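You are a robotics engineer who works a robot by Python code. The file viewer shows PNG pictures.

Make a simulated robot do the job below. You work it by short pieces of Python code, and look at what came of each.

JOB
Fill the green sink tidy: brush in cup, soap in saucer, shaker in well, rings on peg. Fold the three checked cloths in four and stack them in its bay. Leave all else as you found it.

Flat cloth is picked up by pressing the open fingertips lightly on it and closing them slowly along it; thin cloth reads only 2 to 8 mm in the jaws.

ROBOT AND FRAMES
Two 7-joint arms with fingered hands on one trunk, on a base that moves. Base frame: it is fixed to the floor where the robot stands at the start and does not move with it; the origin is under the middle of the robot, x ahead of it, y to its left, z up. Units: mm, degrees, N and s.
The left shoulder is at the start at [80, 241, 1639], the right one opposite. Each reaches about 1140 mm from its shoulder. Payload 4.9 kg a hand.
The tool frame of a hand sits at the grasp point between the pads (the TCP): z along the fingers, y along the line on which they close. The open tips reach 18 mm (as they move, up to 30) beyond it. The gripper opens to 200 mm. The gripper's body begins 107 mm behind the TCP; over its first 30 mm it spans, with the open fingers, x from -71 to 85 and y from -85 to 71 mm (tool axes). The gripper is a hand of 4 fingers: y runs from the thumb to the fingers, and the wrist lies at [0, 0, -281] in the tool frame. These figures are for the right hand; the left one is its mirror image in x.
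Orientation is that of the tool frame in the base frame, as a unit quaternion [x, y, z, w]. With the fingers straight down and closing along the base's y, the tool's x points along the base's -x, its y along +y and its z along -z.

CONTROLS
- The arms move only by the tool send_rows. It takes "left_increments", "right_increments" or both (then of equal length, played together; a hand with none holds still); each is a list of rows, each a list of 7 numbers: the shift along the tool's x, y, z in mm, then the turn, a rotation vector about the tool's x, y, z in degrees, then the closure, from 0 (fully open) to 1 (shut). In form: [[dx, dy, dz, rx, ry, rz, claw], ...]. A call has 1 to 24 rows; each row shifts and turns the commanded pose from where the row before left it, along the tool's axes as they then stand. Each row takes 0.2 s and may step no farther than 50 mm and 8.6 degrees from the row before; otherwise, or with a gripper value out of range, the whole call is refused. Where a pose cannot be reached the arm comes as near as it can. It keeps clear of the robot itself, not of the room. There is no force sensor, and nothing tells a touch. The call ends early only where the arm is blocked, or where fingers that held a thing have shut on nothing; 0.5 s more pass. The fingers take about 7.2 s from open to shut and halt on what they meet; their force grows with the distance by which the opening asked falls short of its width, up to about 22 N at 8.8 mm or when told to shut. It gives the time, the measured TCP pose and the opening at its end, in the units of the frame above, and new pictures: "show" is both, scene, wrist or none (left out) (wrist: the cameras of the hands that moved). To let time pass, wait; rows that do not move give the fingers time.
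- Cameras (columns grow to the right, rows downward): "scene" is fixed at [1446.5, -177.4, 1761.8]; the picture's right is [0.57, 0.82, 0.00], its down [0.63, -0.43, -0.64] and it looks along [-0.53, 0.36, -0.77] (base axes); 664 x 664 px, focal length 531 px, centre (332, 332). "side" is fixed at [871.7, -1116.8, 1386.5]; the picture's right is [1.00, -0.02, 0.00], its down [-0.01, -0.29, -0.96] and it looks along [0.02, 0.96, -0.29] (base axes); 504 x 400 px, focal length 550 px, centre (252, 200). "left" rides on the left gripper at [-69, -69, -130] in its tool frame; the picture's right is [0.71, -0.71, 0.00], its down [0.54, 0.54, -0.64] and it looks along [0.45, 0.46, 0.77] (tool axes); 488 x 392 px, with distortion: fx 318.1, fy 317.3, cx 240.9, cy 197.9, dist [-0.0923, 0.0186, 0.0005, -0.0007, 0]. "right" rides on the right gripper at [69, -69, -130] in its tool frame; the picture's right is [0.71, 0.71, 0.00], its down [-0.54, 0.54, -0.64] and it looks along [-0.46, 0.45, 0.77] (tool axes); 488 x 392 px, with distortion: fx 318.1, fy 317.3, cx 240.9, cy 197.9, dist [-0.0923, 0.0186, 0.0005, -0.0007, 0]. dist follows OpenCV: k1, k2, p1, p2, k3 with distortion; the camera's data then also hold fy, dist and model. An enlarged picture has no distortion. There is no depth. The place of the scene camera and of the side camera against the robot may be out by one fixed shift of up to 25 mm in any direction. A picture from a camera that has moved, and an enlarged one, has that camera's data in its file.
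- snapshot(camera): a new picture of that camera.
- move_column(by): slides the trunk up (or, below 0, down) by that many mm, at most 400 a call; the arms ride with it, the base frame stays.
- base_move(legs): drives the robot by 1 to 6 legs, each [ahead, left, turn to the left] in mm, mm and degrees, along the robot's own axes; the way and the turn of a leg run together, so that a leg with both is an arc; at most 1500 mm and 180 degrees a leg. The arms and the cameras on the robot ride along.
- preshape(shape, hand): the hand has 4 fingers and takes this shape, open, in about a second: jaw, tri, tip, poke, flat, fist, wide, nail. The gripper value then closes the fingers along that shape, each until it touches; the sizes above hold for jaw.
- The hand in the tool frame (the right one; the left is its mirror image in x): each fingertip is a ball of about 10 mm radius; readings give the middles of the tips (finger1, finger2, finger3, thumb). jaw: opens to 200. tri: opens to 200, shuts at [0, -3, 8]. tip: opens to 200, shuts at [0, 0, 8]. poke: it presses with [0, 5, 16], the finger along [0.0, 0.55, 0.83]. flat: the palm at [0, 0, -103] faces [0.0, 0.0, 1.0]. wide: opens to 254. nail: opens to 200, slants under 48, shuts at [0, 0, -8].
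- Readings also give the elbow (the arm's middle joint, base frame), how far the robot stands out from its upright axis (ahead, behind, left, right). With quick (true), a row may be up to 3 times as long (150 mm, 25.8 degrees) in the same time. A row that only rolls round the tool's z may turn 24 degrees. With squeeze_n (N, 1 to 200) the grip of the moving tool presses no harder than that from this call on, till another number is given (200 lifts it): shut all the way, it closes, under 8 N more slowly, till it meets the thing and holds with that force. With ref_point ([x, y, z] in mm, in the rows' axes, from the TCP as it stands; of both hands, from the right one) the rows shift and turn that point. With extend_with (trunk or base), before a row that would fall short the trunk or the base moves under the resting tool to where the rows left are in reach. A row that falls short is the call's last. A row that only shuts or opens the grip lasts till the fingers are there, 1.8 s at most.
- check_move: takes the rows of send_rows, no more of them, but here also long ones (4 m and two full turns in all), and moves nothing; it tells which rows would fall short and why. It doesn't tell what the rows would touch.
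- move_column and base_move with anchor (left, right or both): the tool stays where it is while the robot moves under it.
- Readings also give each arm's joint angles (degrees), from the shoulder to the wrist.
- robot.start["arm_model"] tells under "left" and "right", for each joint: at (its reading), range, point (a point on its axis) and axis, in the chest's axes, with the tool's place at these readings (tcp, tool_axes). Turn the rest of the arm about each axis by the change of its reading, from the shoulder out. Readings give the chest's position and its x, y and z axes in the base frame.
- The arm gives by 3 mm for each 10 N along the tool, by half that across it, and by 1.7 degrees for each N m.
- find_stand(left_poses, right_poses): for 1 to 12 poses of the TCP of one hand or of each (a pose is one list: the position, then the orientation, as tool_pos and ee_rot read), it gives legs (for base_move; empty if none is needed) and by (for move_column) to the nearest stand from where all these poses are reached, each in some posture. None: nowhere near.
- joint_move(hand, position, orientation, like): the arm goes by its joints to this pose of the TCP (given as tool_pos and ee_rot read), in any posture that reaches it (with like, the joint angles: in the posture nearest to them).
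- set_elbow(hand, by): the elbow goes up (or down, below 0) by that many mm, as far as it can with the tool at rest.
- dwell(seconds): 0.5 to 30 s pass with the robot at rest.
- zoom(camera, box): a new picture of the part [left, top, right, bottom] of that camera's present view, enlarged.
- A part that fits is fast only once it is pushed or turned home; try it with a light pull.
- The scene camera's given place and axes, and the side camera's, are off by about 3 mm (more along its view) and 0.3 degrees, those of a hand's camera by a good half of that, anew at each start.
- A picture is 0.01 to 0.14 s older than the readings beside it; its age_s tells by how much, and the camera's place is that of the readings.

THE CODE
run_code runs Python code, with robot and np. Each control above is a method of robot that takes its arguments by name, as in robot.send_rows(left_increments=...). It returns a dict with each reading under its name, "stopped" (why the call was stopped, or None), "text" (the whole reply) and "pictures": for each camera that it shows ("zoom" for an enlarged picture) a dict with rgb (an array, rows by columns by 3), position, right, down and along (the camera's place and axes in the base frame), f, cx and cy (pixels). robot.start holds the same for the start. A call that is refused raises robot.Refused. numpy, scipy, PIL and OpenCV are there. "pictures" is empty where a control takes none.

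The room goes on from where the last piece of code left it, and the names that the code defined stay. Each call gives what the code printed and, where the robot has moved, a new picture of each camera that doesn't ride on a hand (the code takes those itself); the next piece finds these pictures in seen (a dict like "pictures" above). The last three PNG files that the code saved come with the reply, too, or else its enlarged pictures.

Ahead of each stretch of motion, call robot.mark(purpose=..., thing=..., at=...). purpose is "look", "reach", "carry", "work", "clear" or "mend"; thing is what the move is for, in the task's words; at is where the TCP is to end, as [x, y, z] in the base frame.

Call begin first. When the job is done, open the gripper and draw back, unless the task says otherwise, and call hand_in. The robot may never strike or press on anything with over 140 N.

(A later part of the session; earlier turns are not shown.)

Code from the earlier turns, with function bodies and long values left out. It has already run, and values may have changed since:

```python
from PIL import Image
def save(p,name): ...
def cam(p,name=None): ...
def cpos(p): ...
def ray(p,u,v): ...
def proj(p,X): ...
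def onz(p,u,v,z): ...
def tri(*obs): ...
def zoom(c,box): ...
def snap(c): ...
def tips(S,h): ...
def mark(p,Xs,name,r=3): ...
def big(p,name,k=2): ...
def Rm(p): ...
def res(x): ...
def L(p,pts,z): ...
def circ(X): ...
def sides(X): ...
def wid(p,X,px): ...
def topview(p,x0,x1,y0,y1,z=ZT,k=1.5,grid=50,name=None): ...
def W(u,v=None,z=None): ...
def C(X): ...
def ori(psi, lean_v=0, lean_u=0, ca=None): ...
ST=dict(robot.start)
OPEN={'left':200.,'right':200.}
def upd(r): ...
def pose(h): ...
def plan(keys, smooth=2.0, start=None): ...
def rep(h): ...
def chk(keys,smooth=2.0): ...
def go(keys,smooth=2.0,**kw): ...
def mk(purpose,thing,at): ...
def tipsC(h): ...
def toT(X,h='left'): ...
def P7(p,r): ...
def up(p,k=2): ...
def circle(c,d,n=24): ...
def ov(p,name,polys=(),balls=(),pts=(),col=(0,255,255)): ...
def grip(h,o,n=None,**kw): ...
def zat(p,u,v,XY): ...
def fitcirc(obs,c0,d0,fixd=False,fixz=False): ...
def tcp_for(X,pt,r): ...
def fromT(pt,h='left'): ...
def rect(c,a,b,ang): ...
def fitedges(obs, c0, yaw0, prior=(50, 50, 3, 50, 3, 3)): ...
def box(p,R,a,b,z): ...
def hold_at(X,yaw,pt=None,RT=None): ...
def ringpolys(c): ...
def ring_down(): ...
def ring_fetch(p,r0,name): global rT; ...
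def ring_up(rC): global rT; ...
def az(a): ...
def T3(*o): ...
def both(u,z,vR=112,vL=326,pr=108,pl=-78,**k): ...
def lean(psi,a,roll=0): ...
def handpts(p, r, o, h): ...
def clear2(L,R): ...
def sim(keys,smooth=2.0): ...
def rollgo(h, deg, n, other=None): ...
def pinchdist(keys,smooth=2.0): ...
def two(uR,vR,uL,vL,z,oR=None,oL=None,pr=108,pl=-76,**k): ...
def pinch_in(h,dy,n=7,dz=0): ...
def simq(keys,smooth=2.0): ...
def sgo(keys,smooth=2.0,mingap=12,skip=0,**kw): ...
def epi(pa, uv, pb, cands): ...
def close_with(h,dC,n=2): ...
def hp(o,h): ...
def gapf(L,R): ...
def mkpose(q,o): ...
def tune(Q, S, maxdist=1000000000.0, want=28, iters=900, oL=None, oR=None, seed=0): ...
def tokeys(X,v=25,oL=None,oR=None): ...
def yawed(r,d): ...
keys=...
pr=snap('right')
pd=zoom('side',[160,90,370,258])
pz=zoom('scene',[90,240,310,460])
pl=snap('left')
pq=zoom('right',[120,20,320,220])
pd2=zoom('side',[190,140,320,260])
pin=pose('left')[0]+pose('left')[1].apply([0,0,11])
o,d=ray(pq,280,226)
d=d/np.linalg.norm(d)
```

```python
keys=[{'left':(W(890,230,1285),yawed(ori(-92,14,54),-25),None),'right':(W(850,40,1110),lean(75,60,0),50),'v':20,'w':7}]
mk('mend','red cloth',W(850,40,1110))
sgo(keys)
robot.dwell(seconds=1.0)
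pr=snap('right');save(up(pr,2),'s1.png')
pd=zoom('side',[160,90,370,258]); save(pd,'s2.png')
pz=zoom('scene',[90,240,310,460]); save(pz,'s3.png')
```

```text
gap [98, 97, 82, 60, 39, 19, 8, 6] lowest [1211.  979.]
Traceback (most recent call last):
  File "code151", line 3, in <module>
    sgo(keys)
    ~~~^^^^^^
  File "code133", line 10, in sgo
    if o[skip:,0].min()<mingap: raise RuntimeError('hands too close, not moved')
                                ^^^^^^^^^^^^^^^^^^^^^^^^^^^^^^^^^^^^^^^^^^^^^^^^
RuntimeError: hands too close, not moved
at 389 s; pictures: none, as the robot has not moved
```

```python
rL=yawed(ori(-92,14,54),-25)
print(C(W(890,230,1285)+rL.apply([-116,0,6])))
keys=[{'left':(W(890,230,1290),rL,None),'right':(W(855,40,1105),lean(75,62,22),50),'v':20,'w':7}]
sgo(keys)
robot.dwell(seconds=1.0)
pr=snap('right');save(up(pr,2),'s1.png')
pd=zoom('side',[160,90,370,258]); save(pd,'s2.png')
pz=zoom('scene',[90,240,310,460]); save(pz,'s3.png')
```

```text
[ 856.43  123.12 1254.33]
gap [99, 100, 103, 94, 85, 76, 68, 64, 63] lowest [1211.  981.]
rows 9 t 393.4
left tcp [ 890.31  230.38 1289.  ] zaxis [54.4 -8.9] psi -128.3 w 0.0 elbow [ 395.04   20.96 1261.  ] q [-82.6, 73.3, 68.9, 134.1, -45.0, -84.2, -68.4]
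right tcp [ 855.37   40.88 1104.6 ] zaxis [13.5 58.5] psi 64.2 w 50.7 elbow [ 439.45 -384.36 1120.  ] q [76.7, 54.7, -83.7, 116.1, 100.1, -61.8, -112.9]
at 396 s; pictures: scene, side, s1.png, s2.png, s3.png
```

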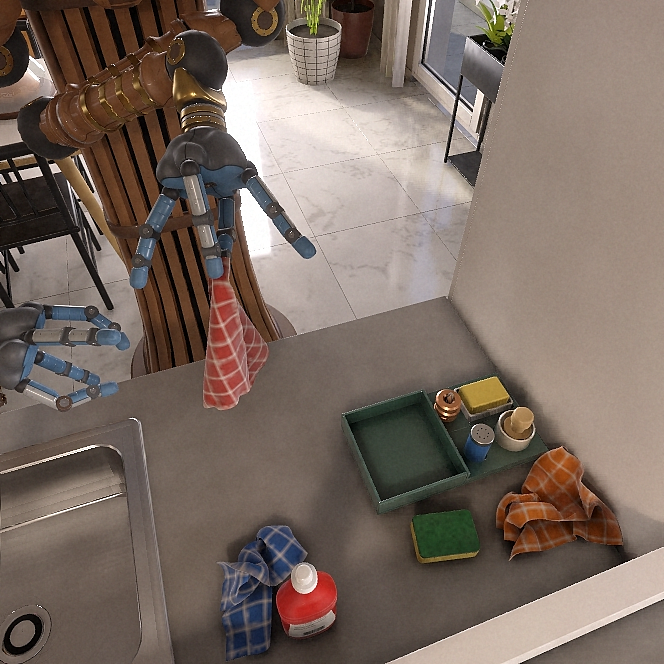

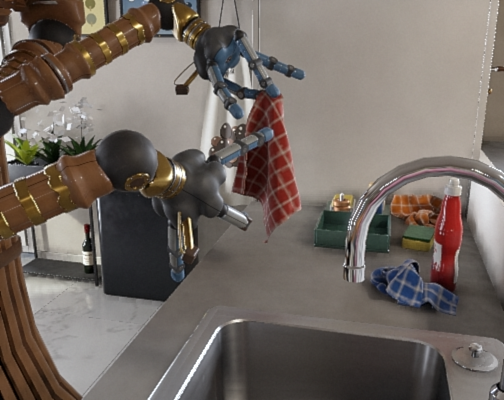

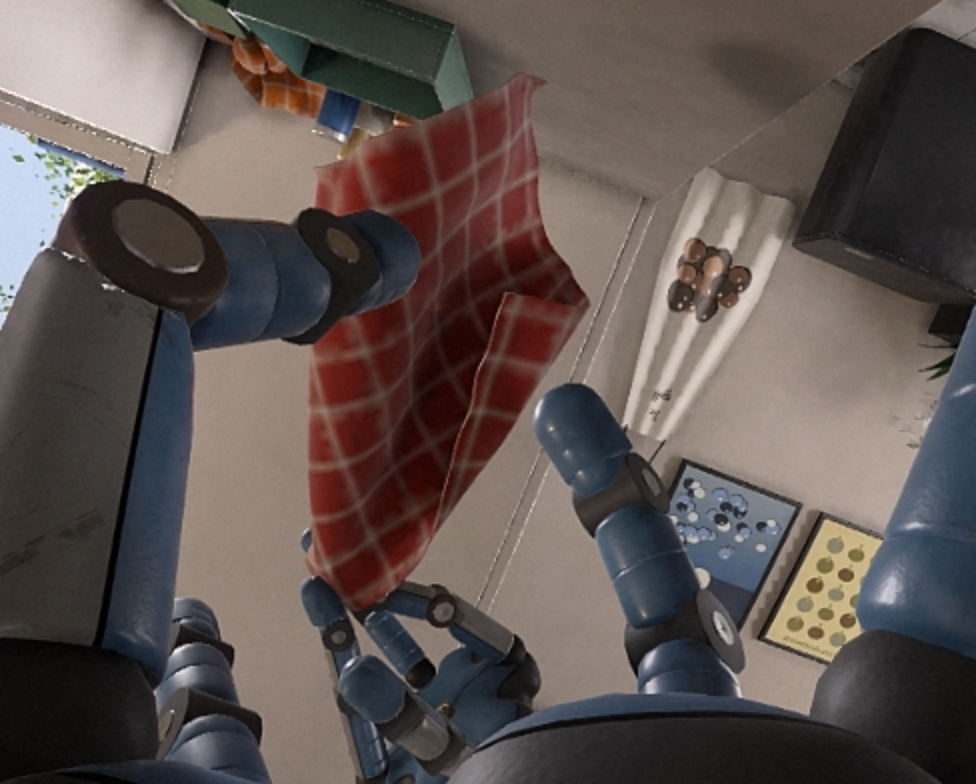

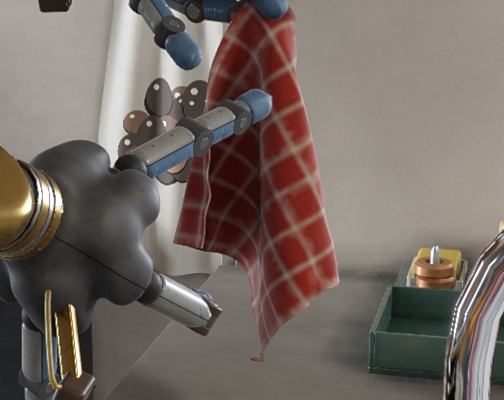

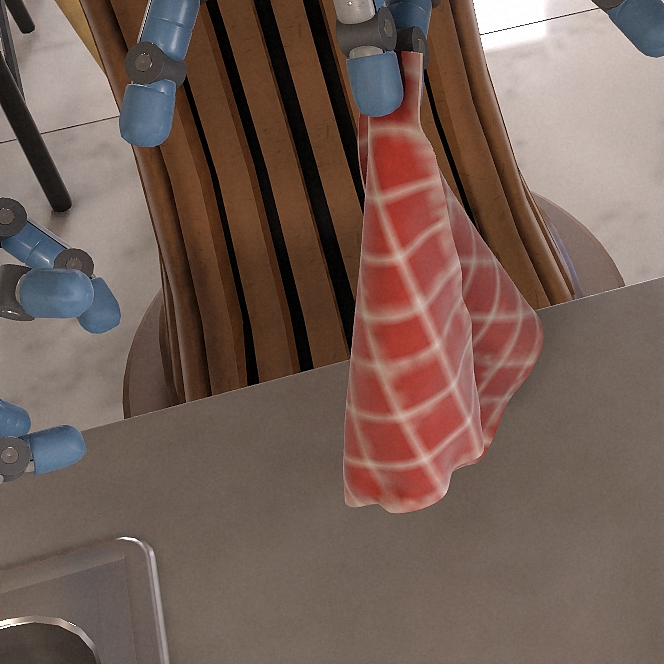

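```python
pq=zoom('right',[215,130,315,210]);save(pq,'s1.png')
pd2=zoom('side',[220,155,280,203]); save(pd2,'s2.png')
T3((up(pr,2),503,292),(pd,204,250))
```

```text
[ 858.34  167.49 1088.3 ] [3.3, 3.3]
at 397 s; pictures: s1.png, s2.png
```

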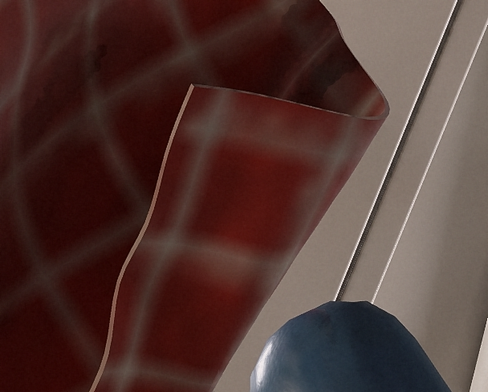

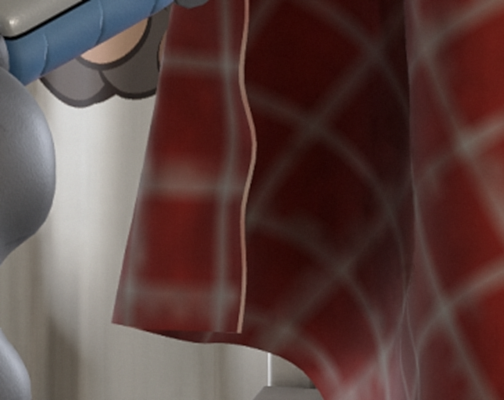

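```python
c0=T3((pd2,239,333),(pq,192,85))
x11=T3((pd2,220,293),(pq,205,130))
x12=T3((pd2,225,188),(pq,168,247))
x21=T3((pd2,130,290),(pq,328,152))
e2_=T3((pd2,254,145),(pq,119,283))
print(x21-x11,x12-x11,np.linalg.norm(x21-x11),np.linalg.norm(x12-x11))
print(C(pq['position']),np.linalg.norm(W(*c0)-(pose('left')[0]+pose('left')[1].apply([0,0,11]))))
a=ray(pq,192,85)[1];b=ray(pd2,239,333)[1];print(np.degrees(np.arccos(a@b/np.linalg.norm(a)/np.linalg.norm(b))))
```

```text
[ 858.4   186.46 1085.74] [0.2, 0.2]
[ 852.48  192.25 1093.49] [0.3, 0.3]
[ 851.47  198.84 1118.58] [0.3, 0.3]
[ 826.62  204.22 1089.03] [0.6, 0.6]
[ 858.39  200.03 1129.51] [0.4, 0.4]
[-25.86  11.97  -4.45] [-1.01  6.6  25.09] 28.845035978372696 25.96438413664572
[ 852.03 -121.31 1086.2 ] 205.64974847609867
22.065561109731906
at 397 s; pictures: none, as the robot has not moved
```

```python
g=np.array([838.5,203.,1102.]);rR=lean(102,88,20);pR=W(*g)-rR.apply([0,0,10])
keys=[{'right':(pR-rR.apply([0,0,75]),rR,50),'v':28},{'right':(pR,rR,50),'v':20}]
sim(keys);chk(keys)
T=pR+rR.apply([[0,-35,8],[0,35,8],[-146,0,-13],[0,-80,-42]]);print(C(T))
ov(pz,'s3.png',balls=T);ov(pd,'s2.png',balls=T)
```

```text
gap [60, 53, 44, 38, 33, 30, 30, 32, 38, 35, 31] lowest [1245.  955.]
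rows 11
every row is in reach
right fingertips at the last pose, as now bent (base frame): [[810.0, -46.0, 966.0], [829.0, -21.0, 1114.0], [911.0, -42.0, 1240.0], [895.0, -25.0, 1090.0]]
[[ 871.17  207.47 1090.11]
 [ 806.66  194.62 1114.03]
 [ 891.13  195.58 1239.91]
 [ 923.04  166.86 1076.47]]
at 397 s; pictures: scene, side, s3.png, s2.png
```

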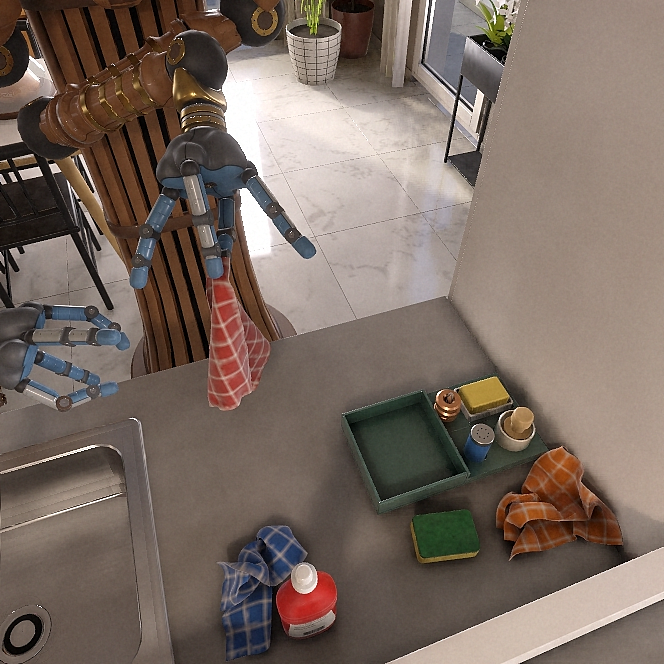

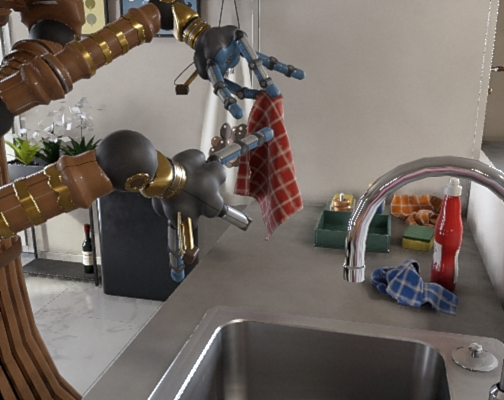

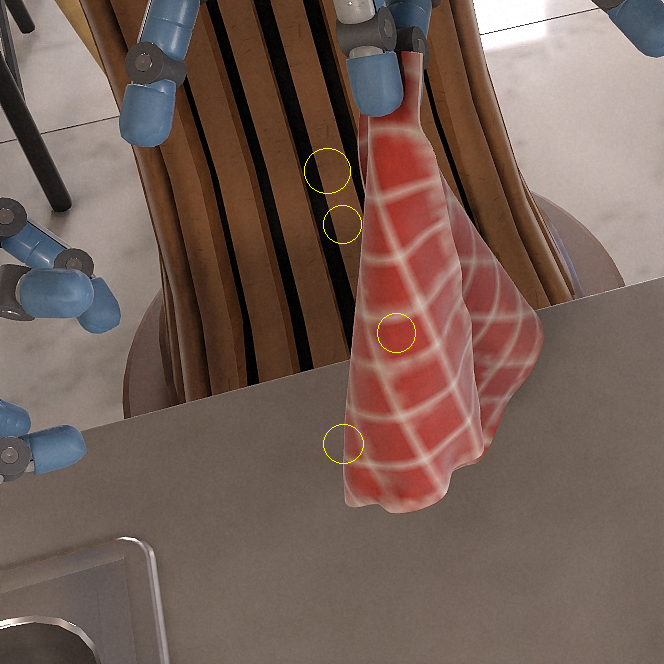

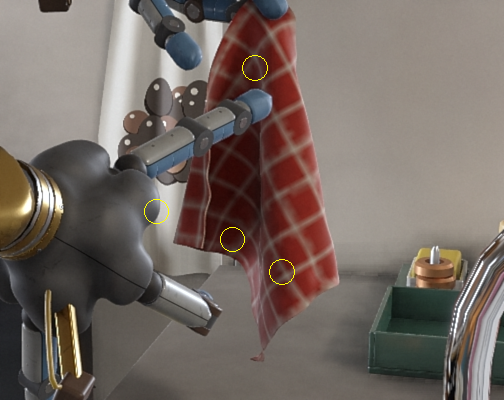

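```python
g=np.array([839.5,203.,1106.]);rR=lean(100,88,17);pR=W(*g)-rR.apply([0,0,10])
keys=[{'right':(pR-rR.apply([0,0,75]),rR,50),'v':28},{'right':(pR,rR,48),'v':18}]
mk('mend','red cloth',pR)
sgo(keys)
pr=zoom('right',[100,20,400,290]);ov(pr,'s1.png',pts=[W(*g)])
pz=zoom('scene',[130,270,290,430]); save(pz,'s3.png')
pd=zoom('side',[190,120,330,232]); save(pd,'s2.png')
```

```text
gap [59, 50, 40, 31, 24, 20, 20, 23, 29, 33, 30] lowest [1245.  956.]
rows 11 t 399.2
right tcp [ 840.71  192.55 1106.3 ] zaxis [-10.3  79.6] psi 99.8 w 49.1 elbow [ 535.71 -295.41 1089.  ] q [56.3, 49.5, -84.5, 95.1, 134.1, -64.8, -153.7]
at 400 s; pictures: scene, side, s1.png, s3.png, s2.png
```

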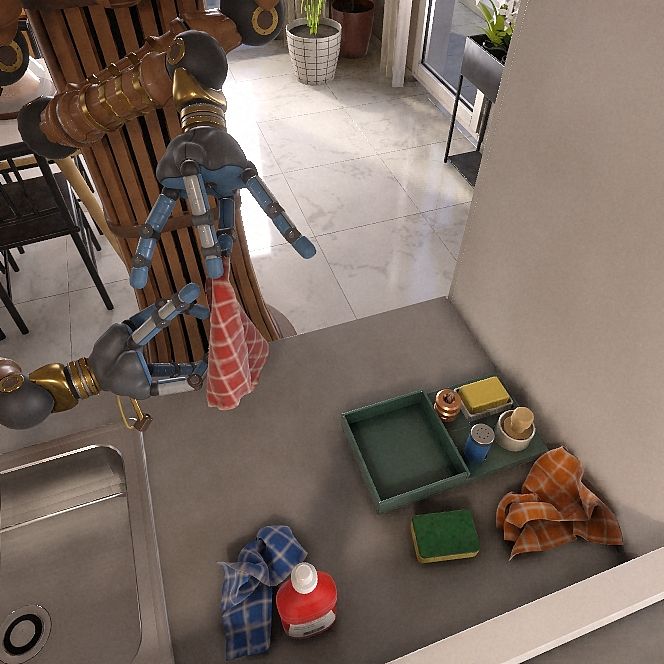

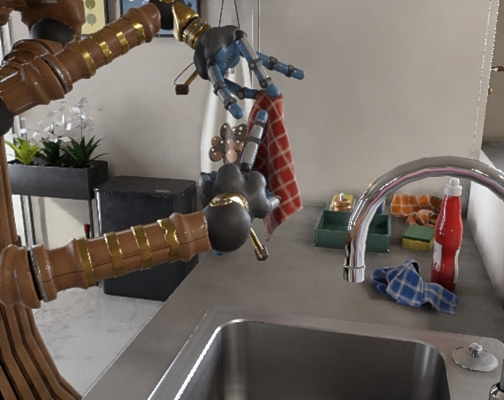

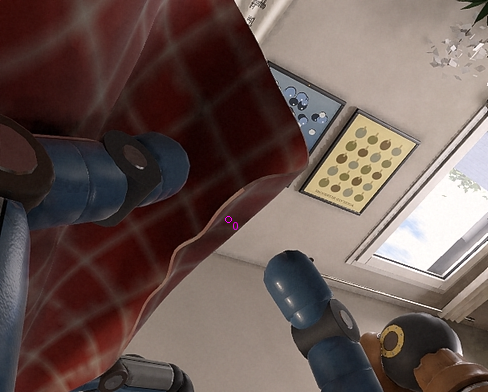

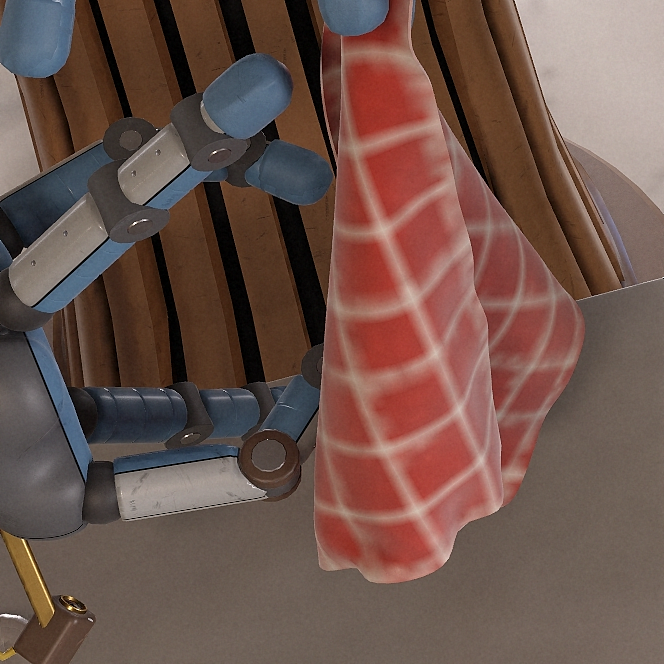

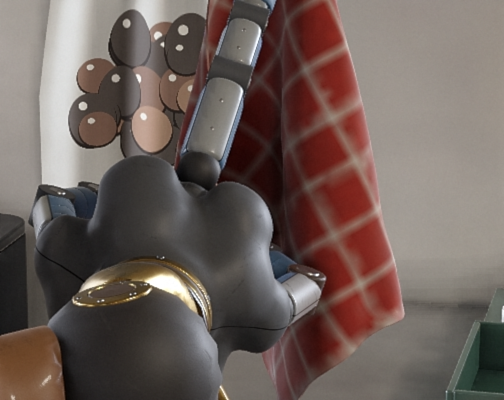

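```python
def shut(h):
    r=upd(robot.send_rows(**{h+'_increments':[[0,0,0,0,0,0,1.0]]}));OPEN[h]=0
    for i in range(3):
        f=np.array(ST[h+'_fingertips'])
        if abs(f[0,0])<140: break
        r=upd(robot.dwell(seconds=0.5))
    print('shut',r['stopped'],ST['clock'],ST[h+'_grip_width'],ST[h+'_fingertips'])
shut('right')
pr=zoom('right',[100,20,400,290]);save(pr,'s1.png')
pz=zoom('scene',[130,270,290,430]); save(pz,'s3.png')
```

```text
shut None 403.0 0.0 [[135.3, -0.1, -4.4], [1.6, 10.0, 13.1], [-133.9, 0.7, -4.6], [-0.1, -5.0, 8.7]]
at 404 s; pictures: scene, side, s1.png, s3.png
```

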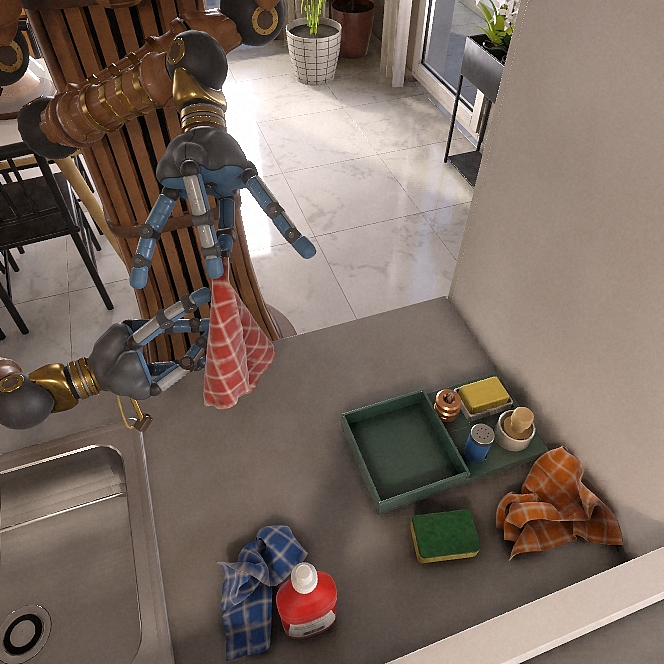

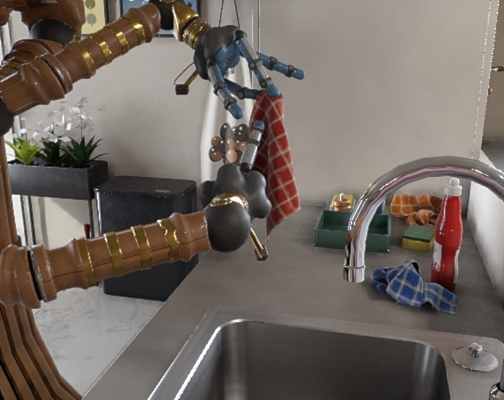

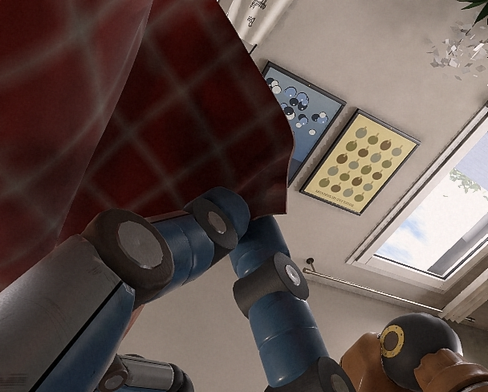

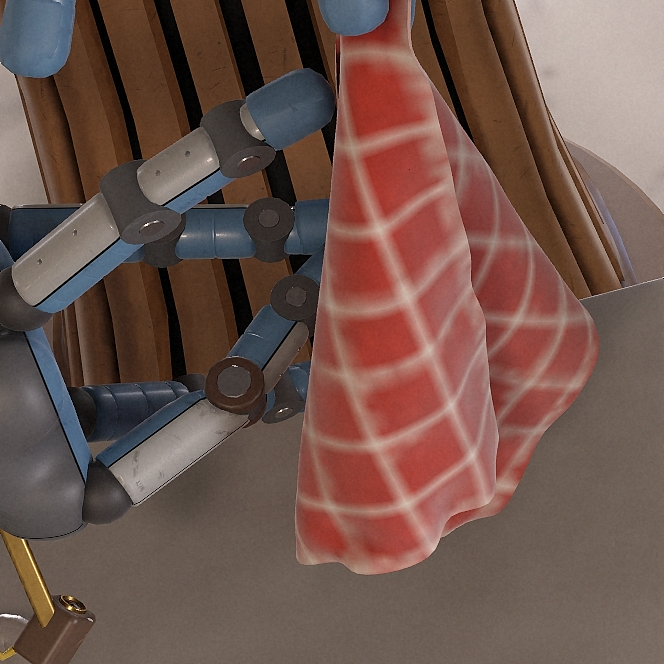

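```python
ps=zoom('scene',[40,400,200,560])
pts=[W(u,v,914) for u in(850,900,950,1000) for v in(25,0,-25)]
ov(ps,'s1.png',pts=pts)
pd=zoom('side',[180,285,340,400]);ov(pd,'s2.png',pts=pts)
```

```text
at 405 s; pictures: s1.png, s2.png
```

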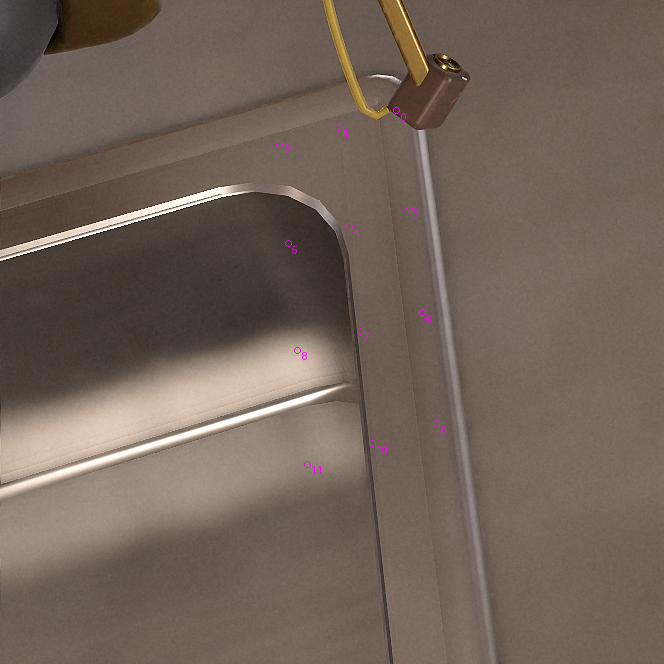

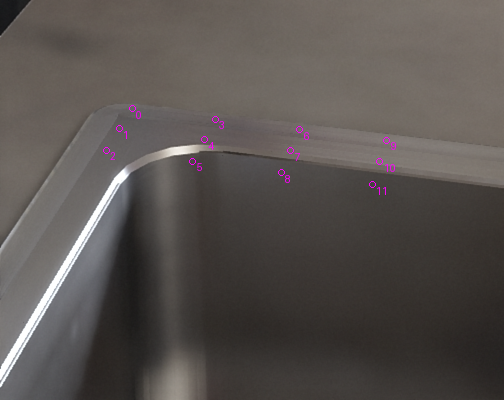

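```python
Q=[[885,235,1280,-10,35,100, 840,110,1120,104,70,5],[875,205,1245,-10,12,75, 860,25,1155,110,35,0],[872,182,1195,-76,0,0, 872,-15,1195,108,0,0]]
S=np.array([[15,15,15,10,8,10]*2]*3,float);S[2]=0
X=tune(Q,S,maxdist=197,iters=1200)
keys=tokeys(X);sim(keys);pinchdist(keys);chk(keys)
```

```text
[  3.5  27.7 197.3]
[[ 884  234 1279   -6   35   96  837  115 1119  102   69    1]
 [ 877  203 1244   -7   13   72  859   28 1153  110   33   -2]
 [ 872  182 1195  -76    0    0  872  -15 1195  108    0    0]]
gap [43, 42, 34, 32, 31, 28, 28, 30, 35, 37, 35, 33, 32, 31, 31] lowest [1177.  985.]
dist [188, 187, 189, 193, 194, 191, 189, 189, 191, 191, 189, 189, 192, 195, 197]
rows 15
every row is in reach
left fingertips at the last pose, as now bent (base frame): [[888.0, -166.0, 1189.0], [894.0, -52.0, 1184.0], [891.0, 72.0, 1191.0], [880.0, -50.0, 1184.0]]
right fingertips at the last pose, as now bent (base frame): [[844.0, -354.0, 1190.0], [828.0, -241.0, 1183.0], [832.0, -123.0, 1189.0], [842.0, -239.0, 1187.0]]
at 405 s; pictures: scene, side
```

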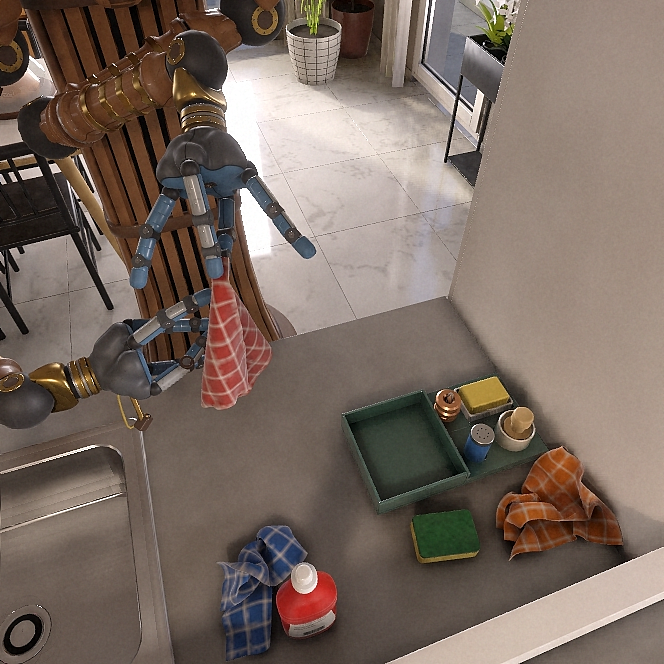

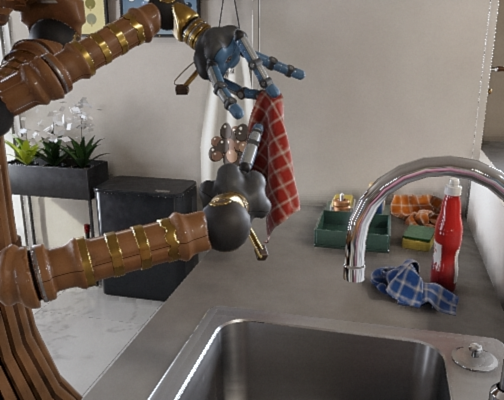

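```python
mk('mend','red cloth',W(872,182,1195))
sgo(keys)
robot.dwell(seconds=0.5)
pd=zoom('side',[160,120,360,280]); save(pd,'s2.png')
pz=zoom('scene',[0,260,260,520]); save(pz,'s3.png')
pl=zoom('left',[100,20,400,290]);pr=zoom('right',[100,20,400,290])
Image.fromarray(np.hstack([pl['rgb'],pr['rgb']])).save('s1.png')
```

```text
gap [43, 42, 34, 32, 31, 28, 28, 30, 35, 37, 35, 33, 32, 31, 31] lowest [1177.  985.]
rows 15 t 408.3
left tcp [ 872.44  181.18 1194.7 ] zaxis [-0.1 -0.1] psi -76.0 w 0.0 elbow [ 489.06   40.97 1399.  ] q [-70.2, 92.0, 79.2, 94.9, -92.6, -100.7, -12.9]
right tcp [ 871.27  -14.6  1196.  ] zaxis [ 0.  -0.2] psi 107.9 w 0.0 elbow [ 622.86 -342.46 1468.  ] q [50.6, 101.5, -85.9, 107.6, 101.9, -90.6, -138.5]
at 410 s; pictures: scene, side, s2.png, s3.png, s1.png
```

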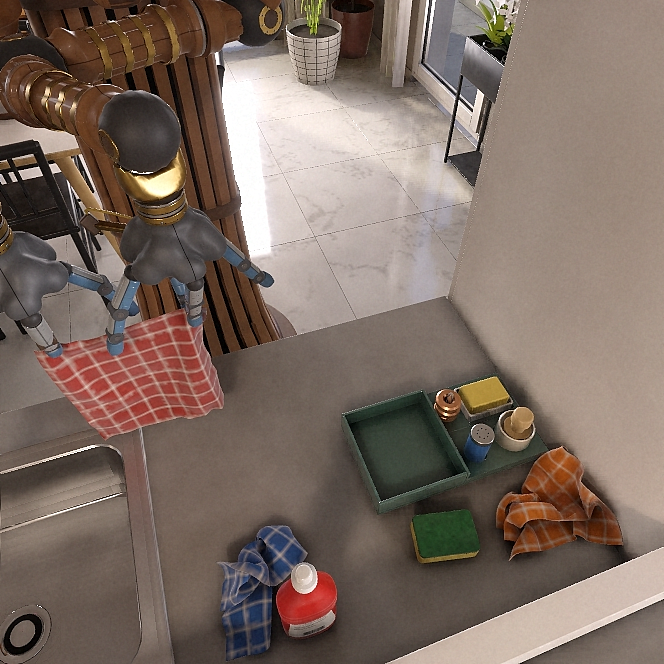

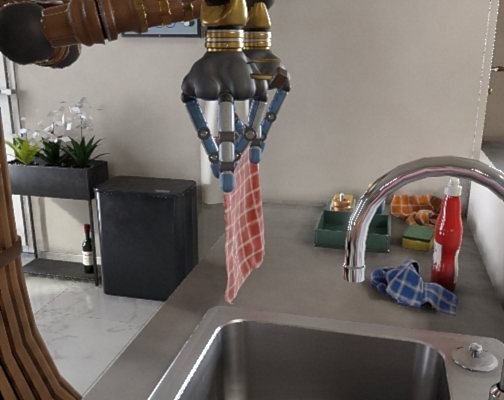

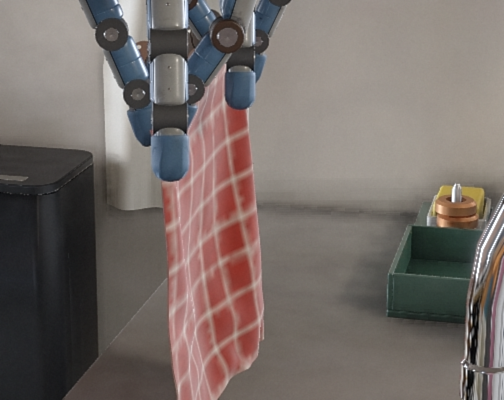

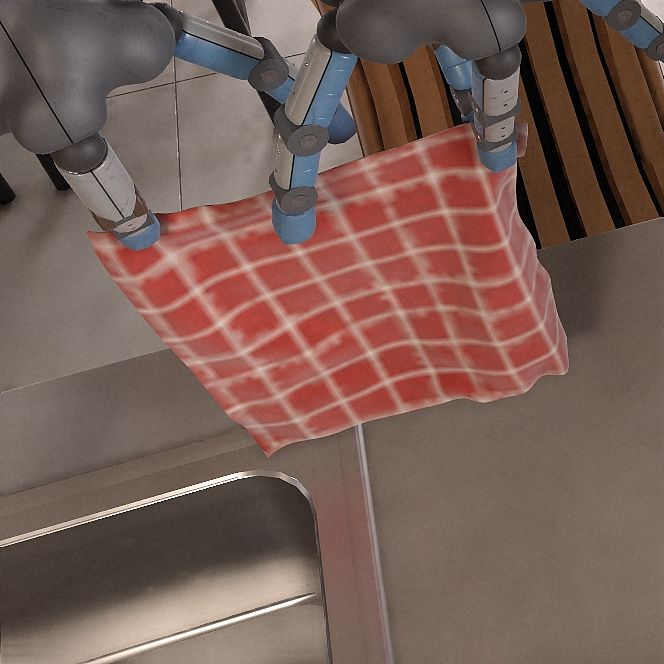

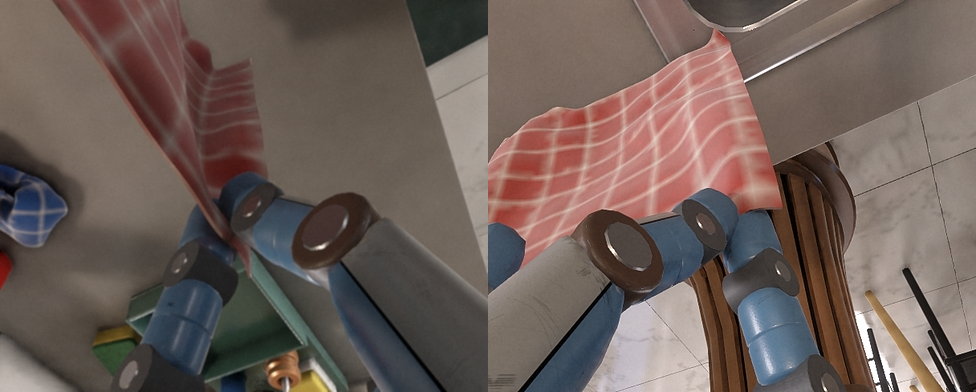

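```python
pd2=zoom('side',[200,230,300,310]);save(pd2,'s2.png')
pr_=pr
bR=T3((pz,268,457),(pr,722-488,32))
tR=T3((pz,88,233),(pr,780-488,208))
bL=epi(pl,(250,58),pz,[(530,380),(567,375),(568,340),(540,260)])
tL=epi(pl,(248,272),pz,[(527,122),(527,158)])
print(tipsC('right'),tipsC('left'))
```

```text
[880.67 -22.23 946.74] [1.9, 1.9]
[ 867.49  -38.5  1187.42] [0.1, 0.1]
0.1 [859.67 189.97 963.48] [566.07 334.48]
0.1 [ 875.54  200.93 1193.64] [527.   128.21]
[[ 906.81 -123.88 1190.52]
 [ 864.55  -21.12 1182.41]
 [ 835.52   95.63 1189.47]
 [ 874.29  -13.22 1187.4 ]] [[ 900.52   68.31 1189.87]
 [ 878.32  181.5  1183.89]
 [ 843.13  298.46 1190.73]
 [ 864.28  179.12 1184.31]]
at 412 s; pictures: s2.png
```

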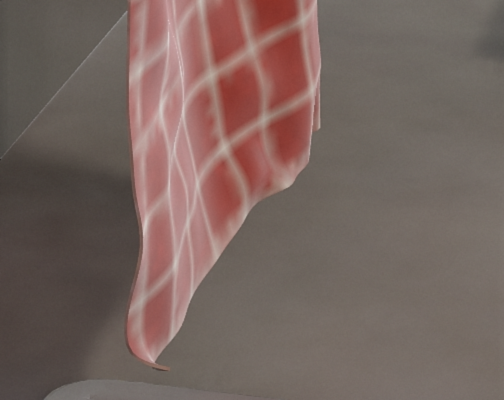

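```python
def two2(uR,vR,uL,vL,z,lL=0,**k): return dict({'right':(W(uR,vR,z),ori(108),None),'left':(W(uL,vL,z),ori(-76,lL),None)},**k)
keys=[two2(876,-16,876,183,1166,7,v=25),two2(945,-16,945,183,1122,7,v=30),two2(1028,-16,1028,183,1056,7,v=30),two2(1080,-16,1080,183,1014,5,v=25)]
chk(keys)
mk('work','red cloth',W(1080,183,1014))
sgo(keys)
pd=zoom('side',[225,230,365,342]); save(pd,'s2.png')
pz=zoom('scene',[40,380,260,600]); save(pz,'s3.png')
pl=snap('left');pr=snap('right')
Image.fromarray(np.hstack([pl['rgb'],pr['rgb']])).save('s1.png')
```

```text
rows 13
every row is in reach
left fingertips at the last pose, as now bent (base frame): [[1089.0, -216.0, 999.0], [1097.0, -102.0, 1004.0], [1092.0, 20.0, 1021.0], [1083.0, -100.0, 1003.0]]
right fingertips at the last pose, as now bent (base frame): [[1046.0, -410.0, 1009.0], [1031.0, -300.0, 1001.0], [1034.0, -179.0, 1008.0], [1043.0, -295.0, 1005.0]]
gap [32, 30, 26, 26, 26, 26, 26, 26, 26, 28, 29, 30, 31] lowest [987. 996.]
rows 13 t 415.5
left tcp [1079.72  183.81 1015.  ] zaxis [-0.2  5. ] psi -75.8 w 0.0 elbow [ 664.59  204.99 1320.  ] q [-39.2, 82.3, 83.6, 37.6, -85.2, -87.9, 14.4]
right tcp [1080.3   -15.42 1015.  ] zaxis [ 0. -0.] psi 108.0 w 0.0 elbow [ 717.2  -211.58 1350.  ] q [29.7, 87.3, -96.6, 62.8, 90.3, -82.9, -162.8]
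at 416 s; pictures: scene, side, s2.png, s3.png, s1.png
```

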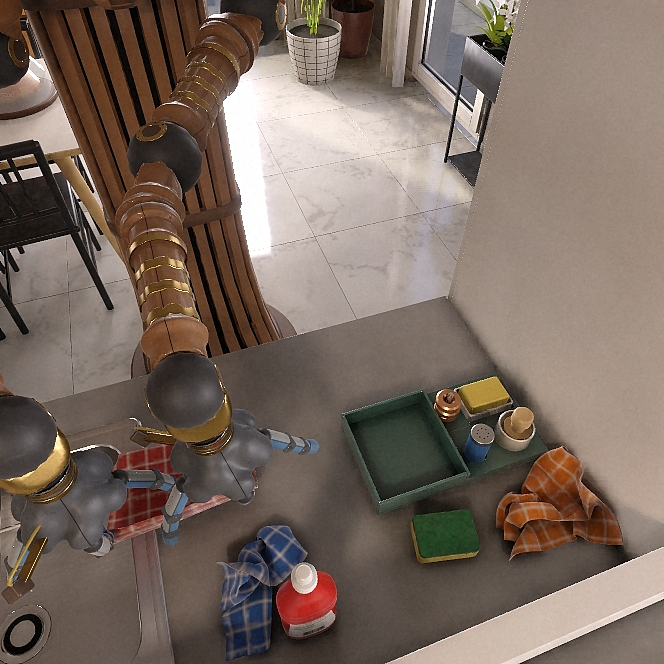

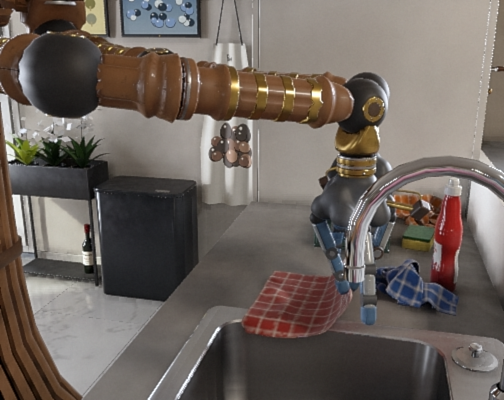

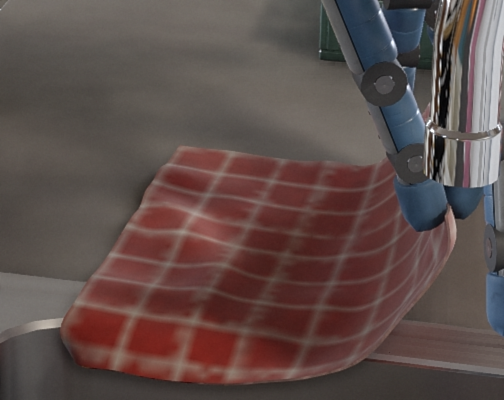

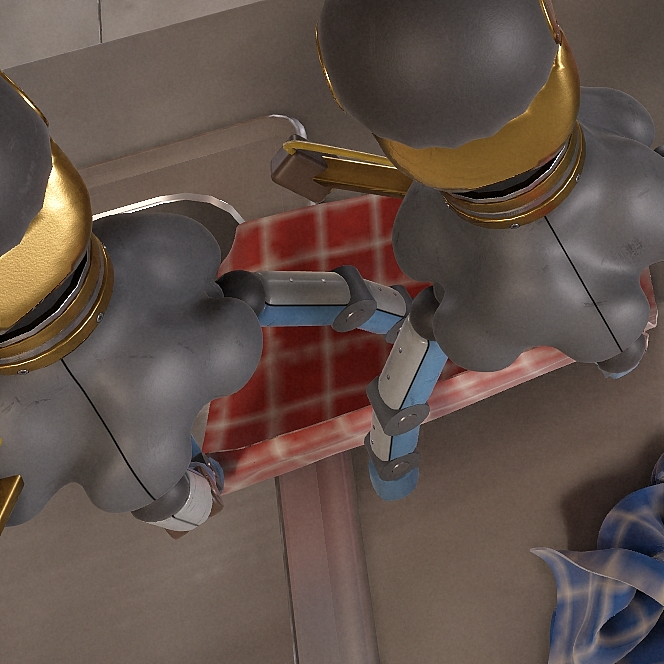

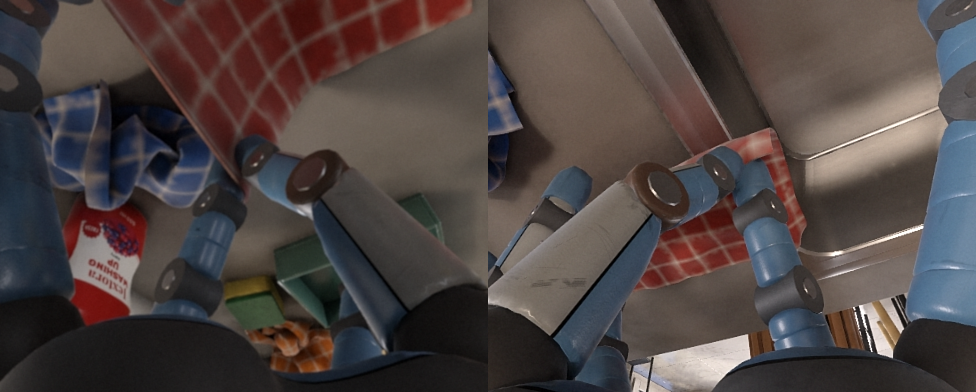

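```python
rep('left');rep('right')
pd=zoom('side',[225,250,345,346]); save(pd,'s2.png')
pr=zoom('right',[200,100,380,280]); save(pr,'s1.png')
pl=zoom('left',[300,0,488,150]); save(pl,'s3.png')
pz=zoom('scene',[40,380,260,600])
print([np.round(C(onz(pz,*a,914)),1) for a in[(240,224),(320,204),(375,195),(402,197)]])
```

```text
left tcp [1079.72  183.81 1015.  ] zaxis [-0.2  5. ] psi -75.8 w 0.0 elbow [ 664.59  204.99 1320.  ] q [-39.2, 82.3, 83.6, 37.6, -85.2, -87.9, 14.4]
right tcp [1080.3   -15.42 1015.  ] zaxis [ 0. -0.] psi 108.0 w 0.0 elbow [ 717.2  -211.58 1350.  ] q [29.7, 87.3, -96.6, 62.8, 90.3, -82.9, -162.8]
[array([896.9,  -7.6, 914. ]), array([899.1,  38. , 914. ]), array([903.8,  69.4, 914. ]), array([910.4,  84.3, 914. ])]
at 420 s; pictures: s2.png, s1.png, s3.png
```

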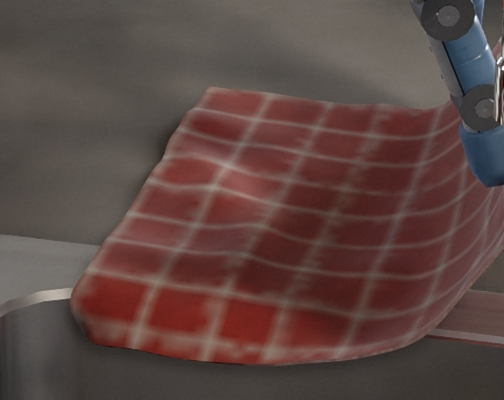

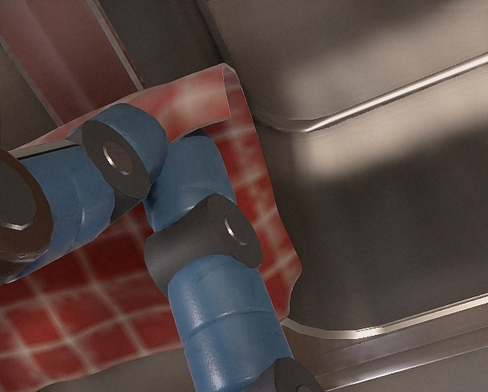

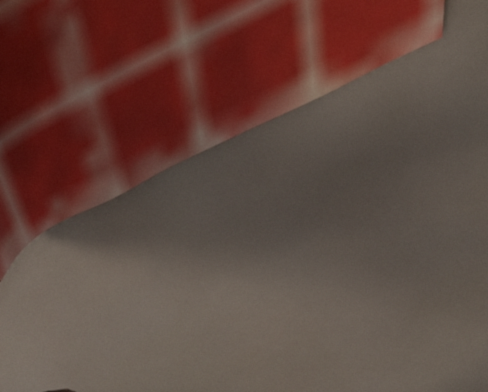

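```python
fL=T3((pl,443,38),(pd,209,87))
T3((pr,301,270),(pd,88,343));T3((pr,287,315),(pd,72,308))
print([np.round(C(onz(pl,*a,913)),1) for a in[(443,38),(315,100),(200,152),(50,230)]])
for q in[(283,232),(268,170)]: epi(pr,q,pd,[(88,343),(130,352),(205,360),(280,364),(350,360)])
print(tipsC('right'),tipsC('left'))
```

```text
[908.97 218.5  911.06] [0.2, 0.2]
[908.68 -23.9  897.46] [1.5, 1.5]
[896.06  -9.88 907.91] [2.0, 2.0]
[array([909.8, 217.4, 913. ]), array([942.5, 215.5, 913. ]), array([974.3, 212.5, 913. ]), array([1021.1,  211.3,  913. ])]
0.1 [940.49 -24.87 898.12] [163.62 355.59]
0.0 [985.05 -32.05 905.3 ] [267.07 363.31]
[[1116.   -124.64 1009.2 ]
 [1073.48  -22.9  1002.1 ]
 [1044.39   94.77 1008.8 ]
 [1083.32  -14.02 1006.4 ]] [[1108.25   71.96  999.98]
 [1086.25  184.09 1003.86]
 [1049.92  300.86 1021.65]
 [1071.53  182.67 1004.49]]
at 420 s; pictures: none, as the robot has not moved
```

```python
def two3(uR,vR,uL,vL,zR,zL,oR=None,oL=None,pr=108,pl=-76,lL=0,**k): return dict({'right':(W(uR,vR,zR),ori(pr),oR),'left':(W(uL,vL,zL),ori(pl,lL),oL)},**k)
keys=[two3(1040,-12,1043,187,1017,1017,lL=3,v=25),two3(985,-7,993,193,1002,1002,lL=1,pl=-78,v=25),two3(938,-4,950,197,968,966,pl=-78,pr=106,v=20),two3(912,-3,926,198,941,938,pl=-78,pr=106,v=12)]
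pinchdist(keys)
mk('work','red cloth',W(926,198,938))
sgo(keys)
pd=zoom('side',[215,250,345,354]); save(pd,'s2.png')
pz=zoom('scene',[70,380,290,600]); save(pz,'s3.png')
pl=zoom('left',[100,20,400,290]);pr=zoom('right',[100,20,400,290])
Image.fromarray(np.hstack([pl['rgb'],pr['rgb']])).save('s1.png')
```

```text
dist [200, 200, 200, 200, 200, 201, 201, 201, 201, 201, 201, 202]
gap [31, 33, 34, 35, 36, 36, 36, 37, 37, 38, 38, 39] lowest [920. 923.]
rows 12 t 422.7
left tcp [925.51 198.3  937.  ] zaxis [0.1 0.1] psi -78.1 w 0.0 elbow [ 527.73   78.25 1264.  ] q [-63.7, 75.9, 93.4, 83.8, -76.2, -85.0, -11.2]
right tcp [912.69  -2.67 940.7 ] zaxis [0.1 0.1] psi 106.5 w 0.0 elbow [ 657.03 -311.57 1325.  ] q [44.5, 84.9, -104.3, 98.2, 82.4, -76.6, -139.2]
at 423 s; pictures: scene, side, s2.png, s3.png, s1.png
```

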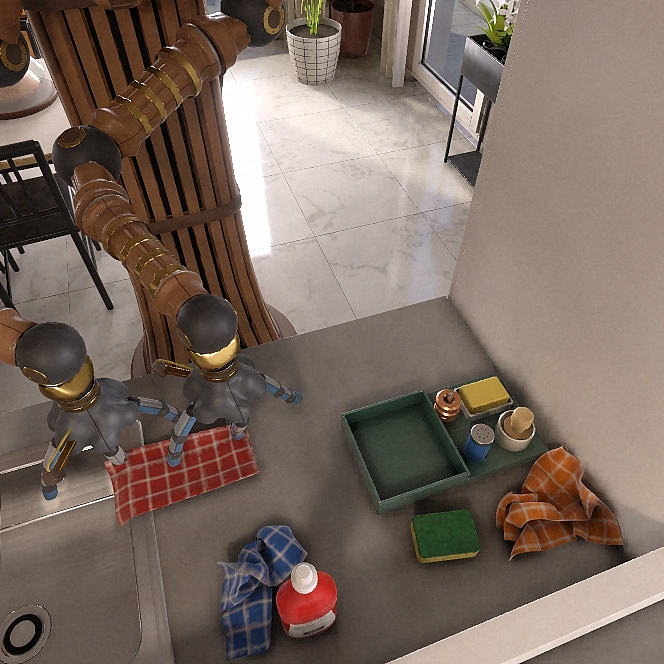

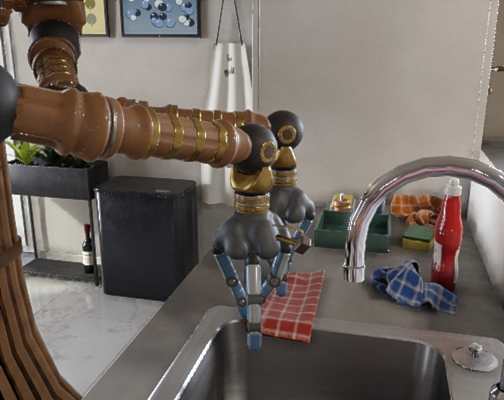

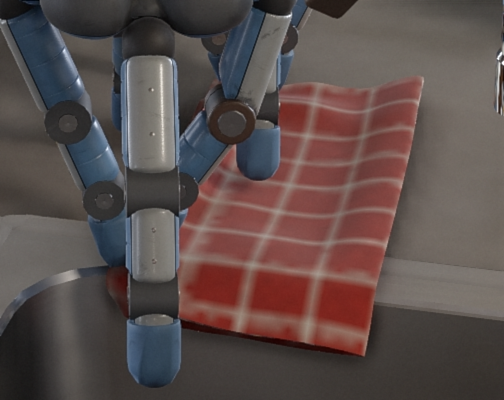

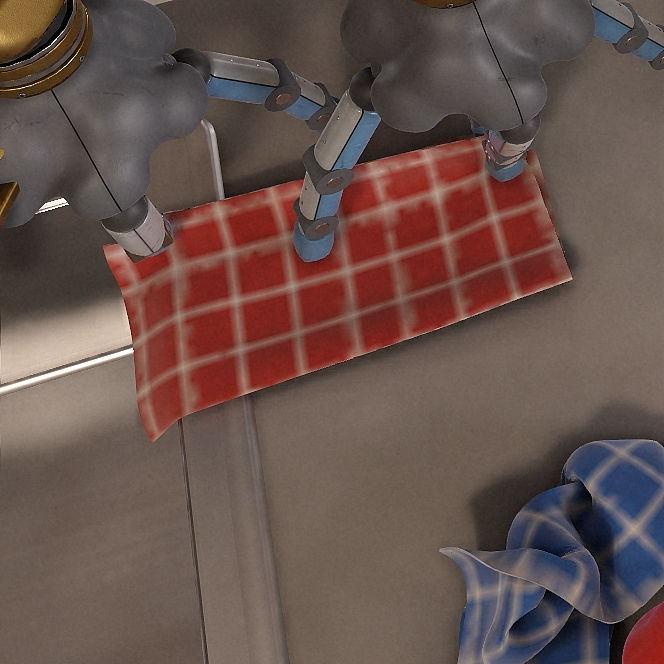

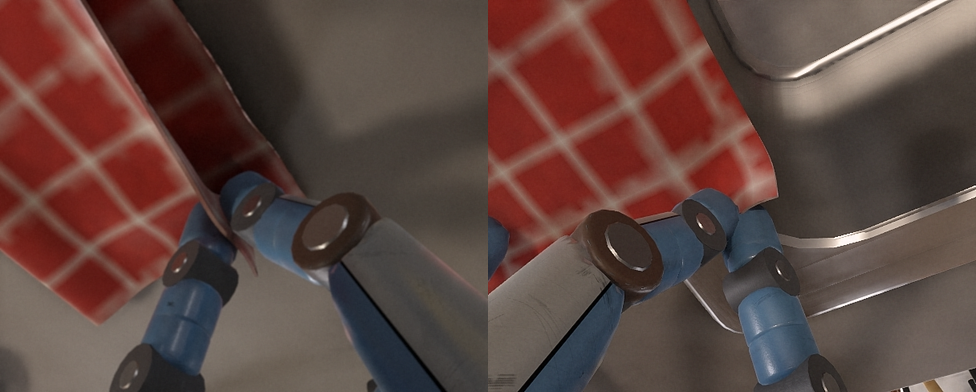

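```python
print([np.round(C(onz(pl,*a,915)),1) for a in[(303,193),(245,120),(180,5),(100,324),(0,250)]])
print([np.round(C(onz(pz,*a,z)),1) for a,z in[((572,279),925),((530,152),930),((153,441),897),((245,396),918)]])
T3((pz,153,441),(pd,365,355));T3((pz,572,279),(pd,423,75))
print(tipsC('right'),tipsC('left'))
```

```text
[array([898.2, 209.8, 915. ]), array([901.7, 171.7, 915. ]), array([899.3, 130.5, 915. ]), array([1021.1,  222.9,  915. ]), array([1023.7,  163. ,  915. ])]
[array([1016.6,  216.7,  925. ]), array([932.9, 212.9, 930. ]), array([1019.5,  -21.2,  897. ]), array([1020.8,   33.3,  918. ])]
[1018.94  -21.73  894.81] [0.4, 0.4]
[1016.19  216.74  926.3 ] [0.9, 0.9]
[[ 945.44 -112.79  934.74]
 [ 905.68   -9.94  927.78]
 [ 879.76  108.46  934.66]
 [ 915.75   -1.34  932.11]] [[949.44  84.49 931.83]
 [932.07 197.35 925.91]
 [900.54 316.6  933.38]
 [917.31 196.58 926.59]]
at 423 s; pictures: none, as the robot has not moved
```

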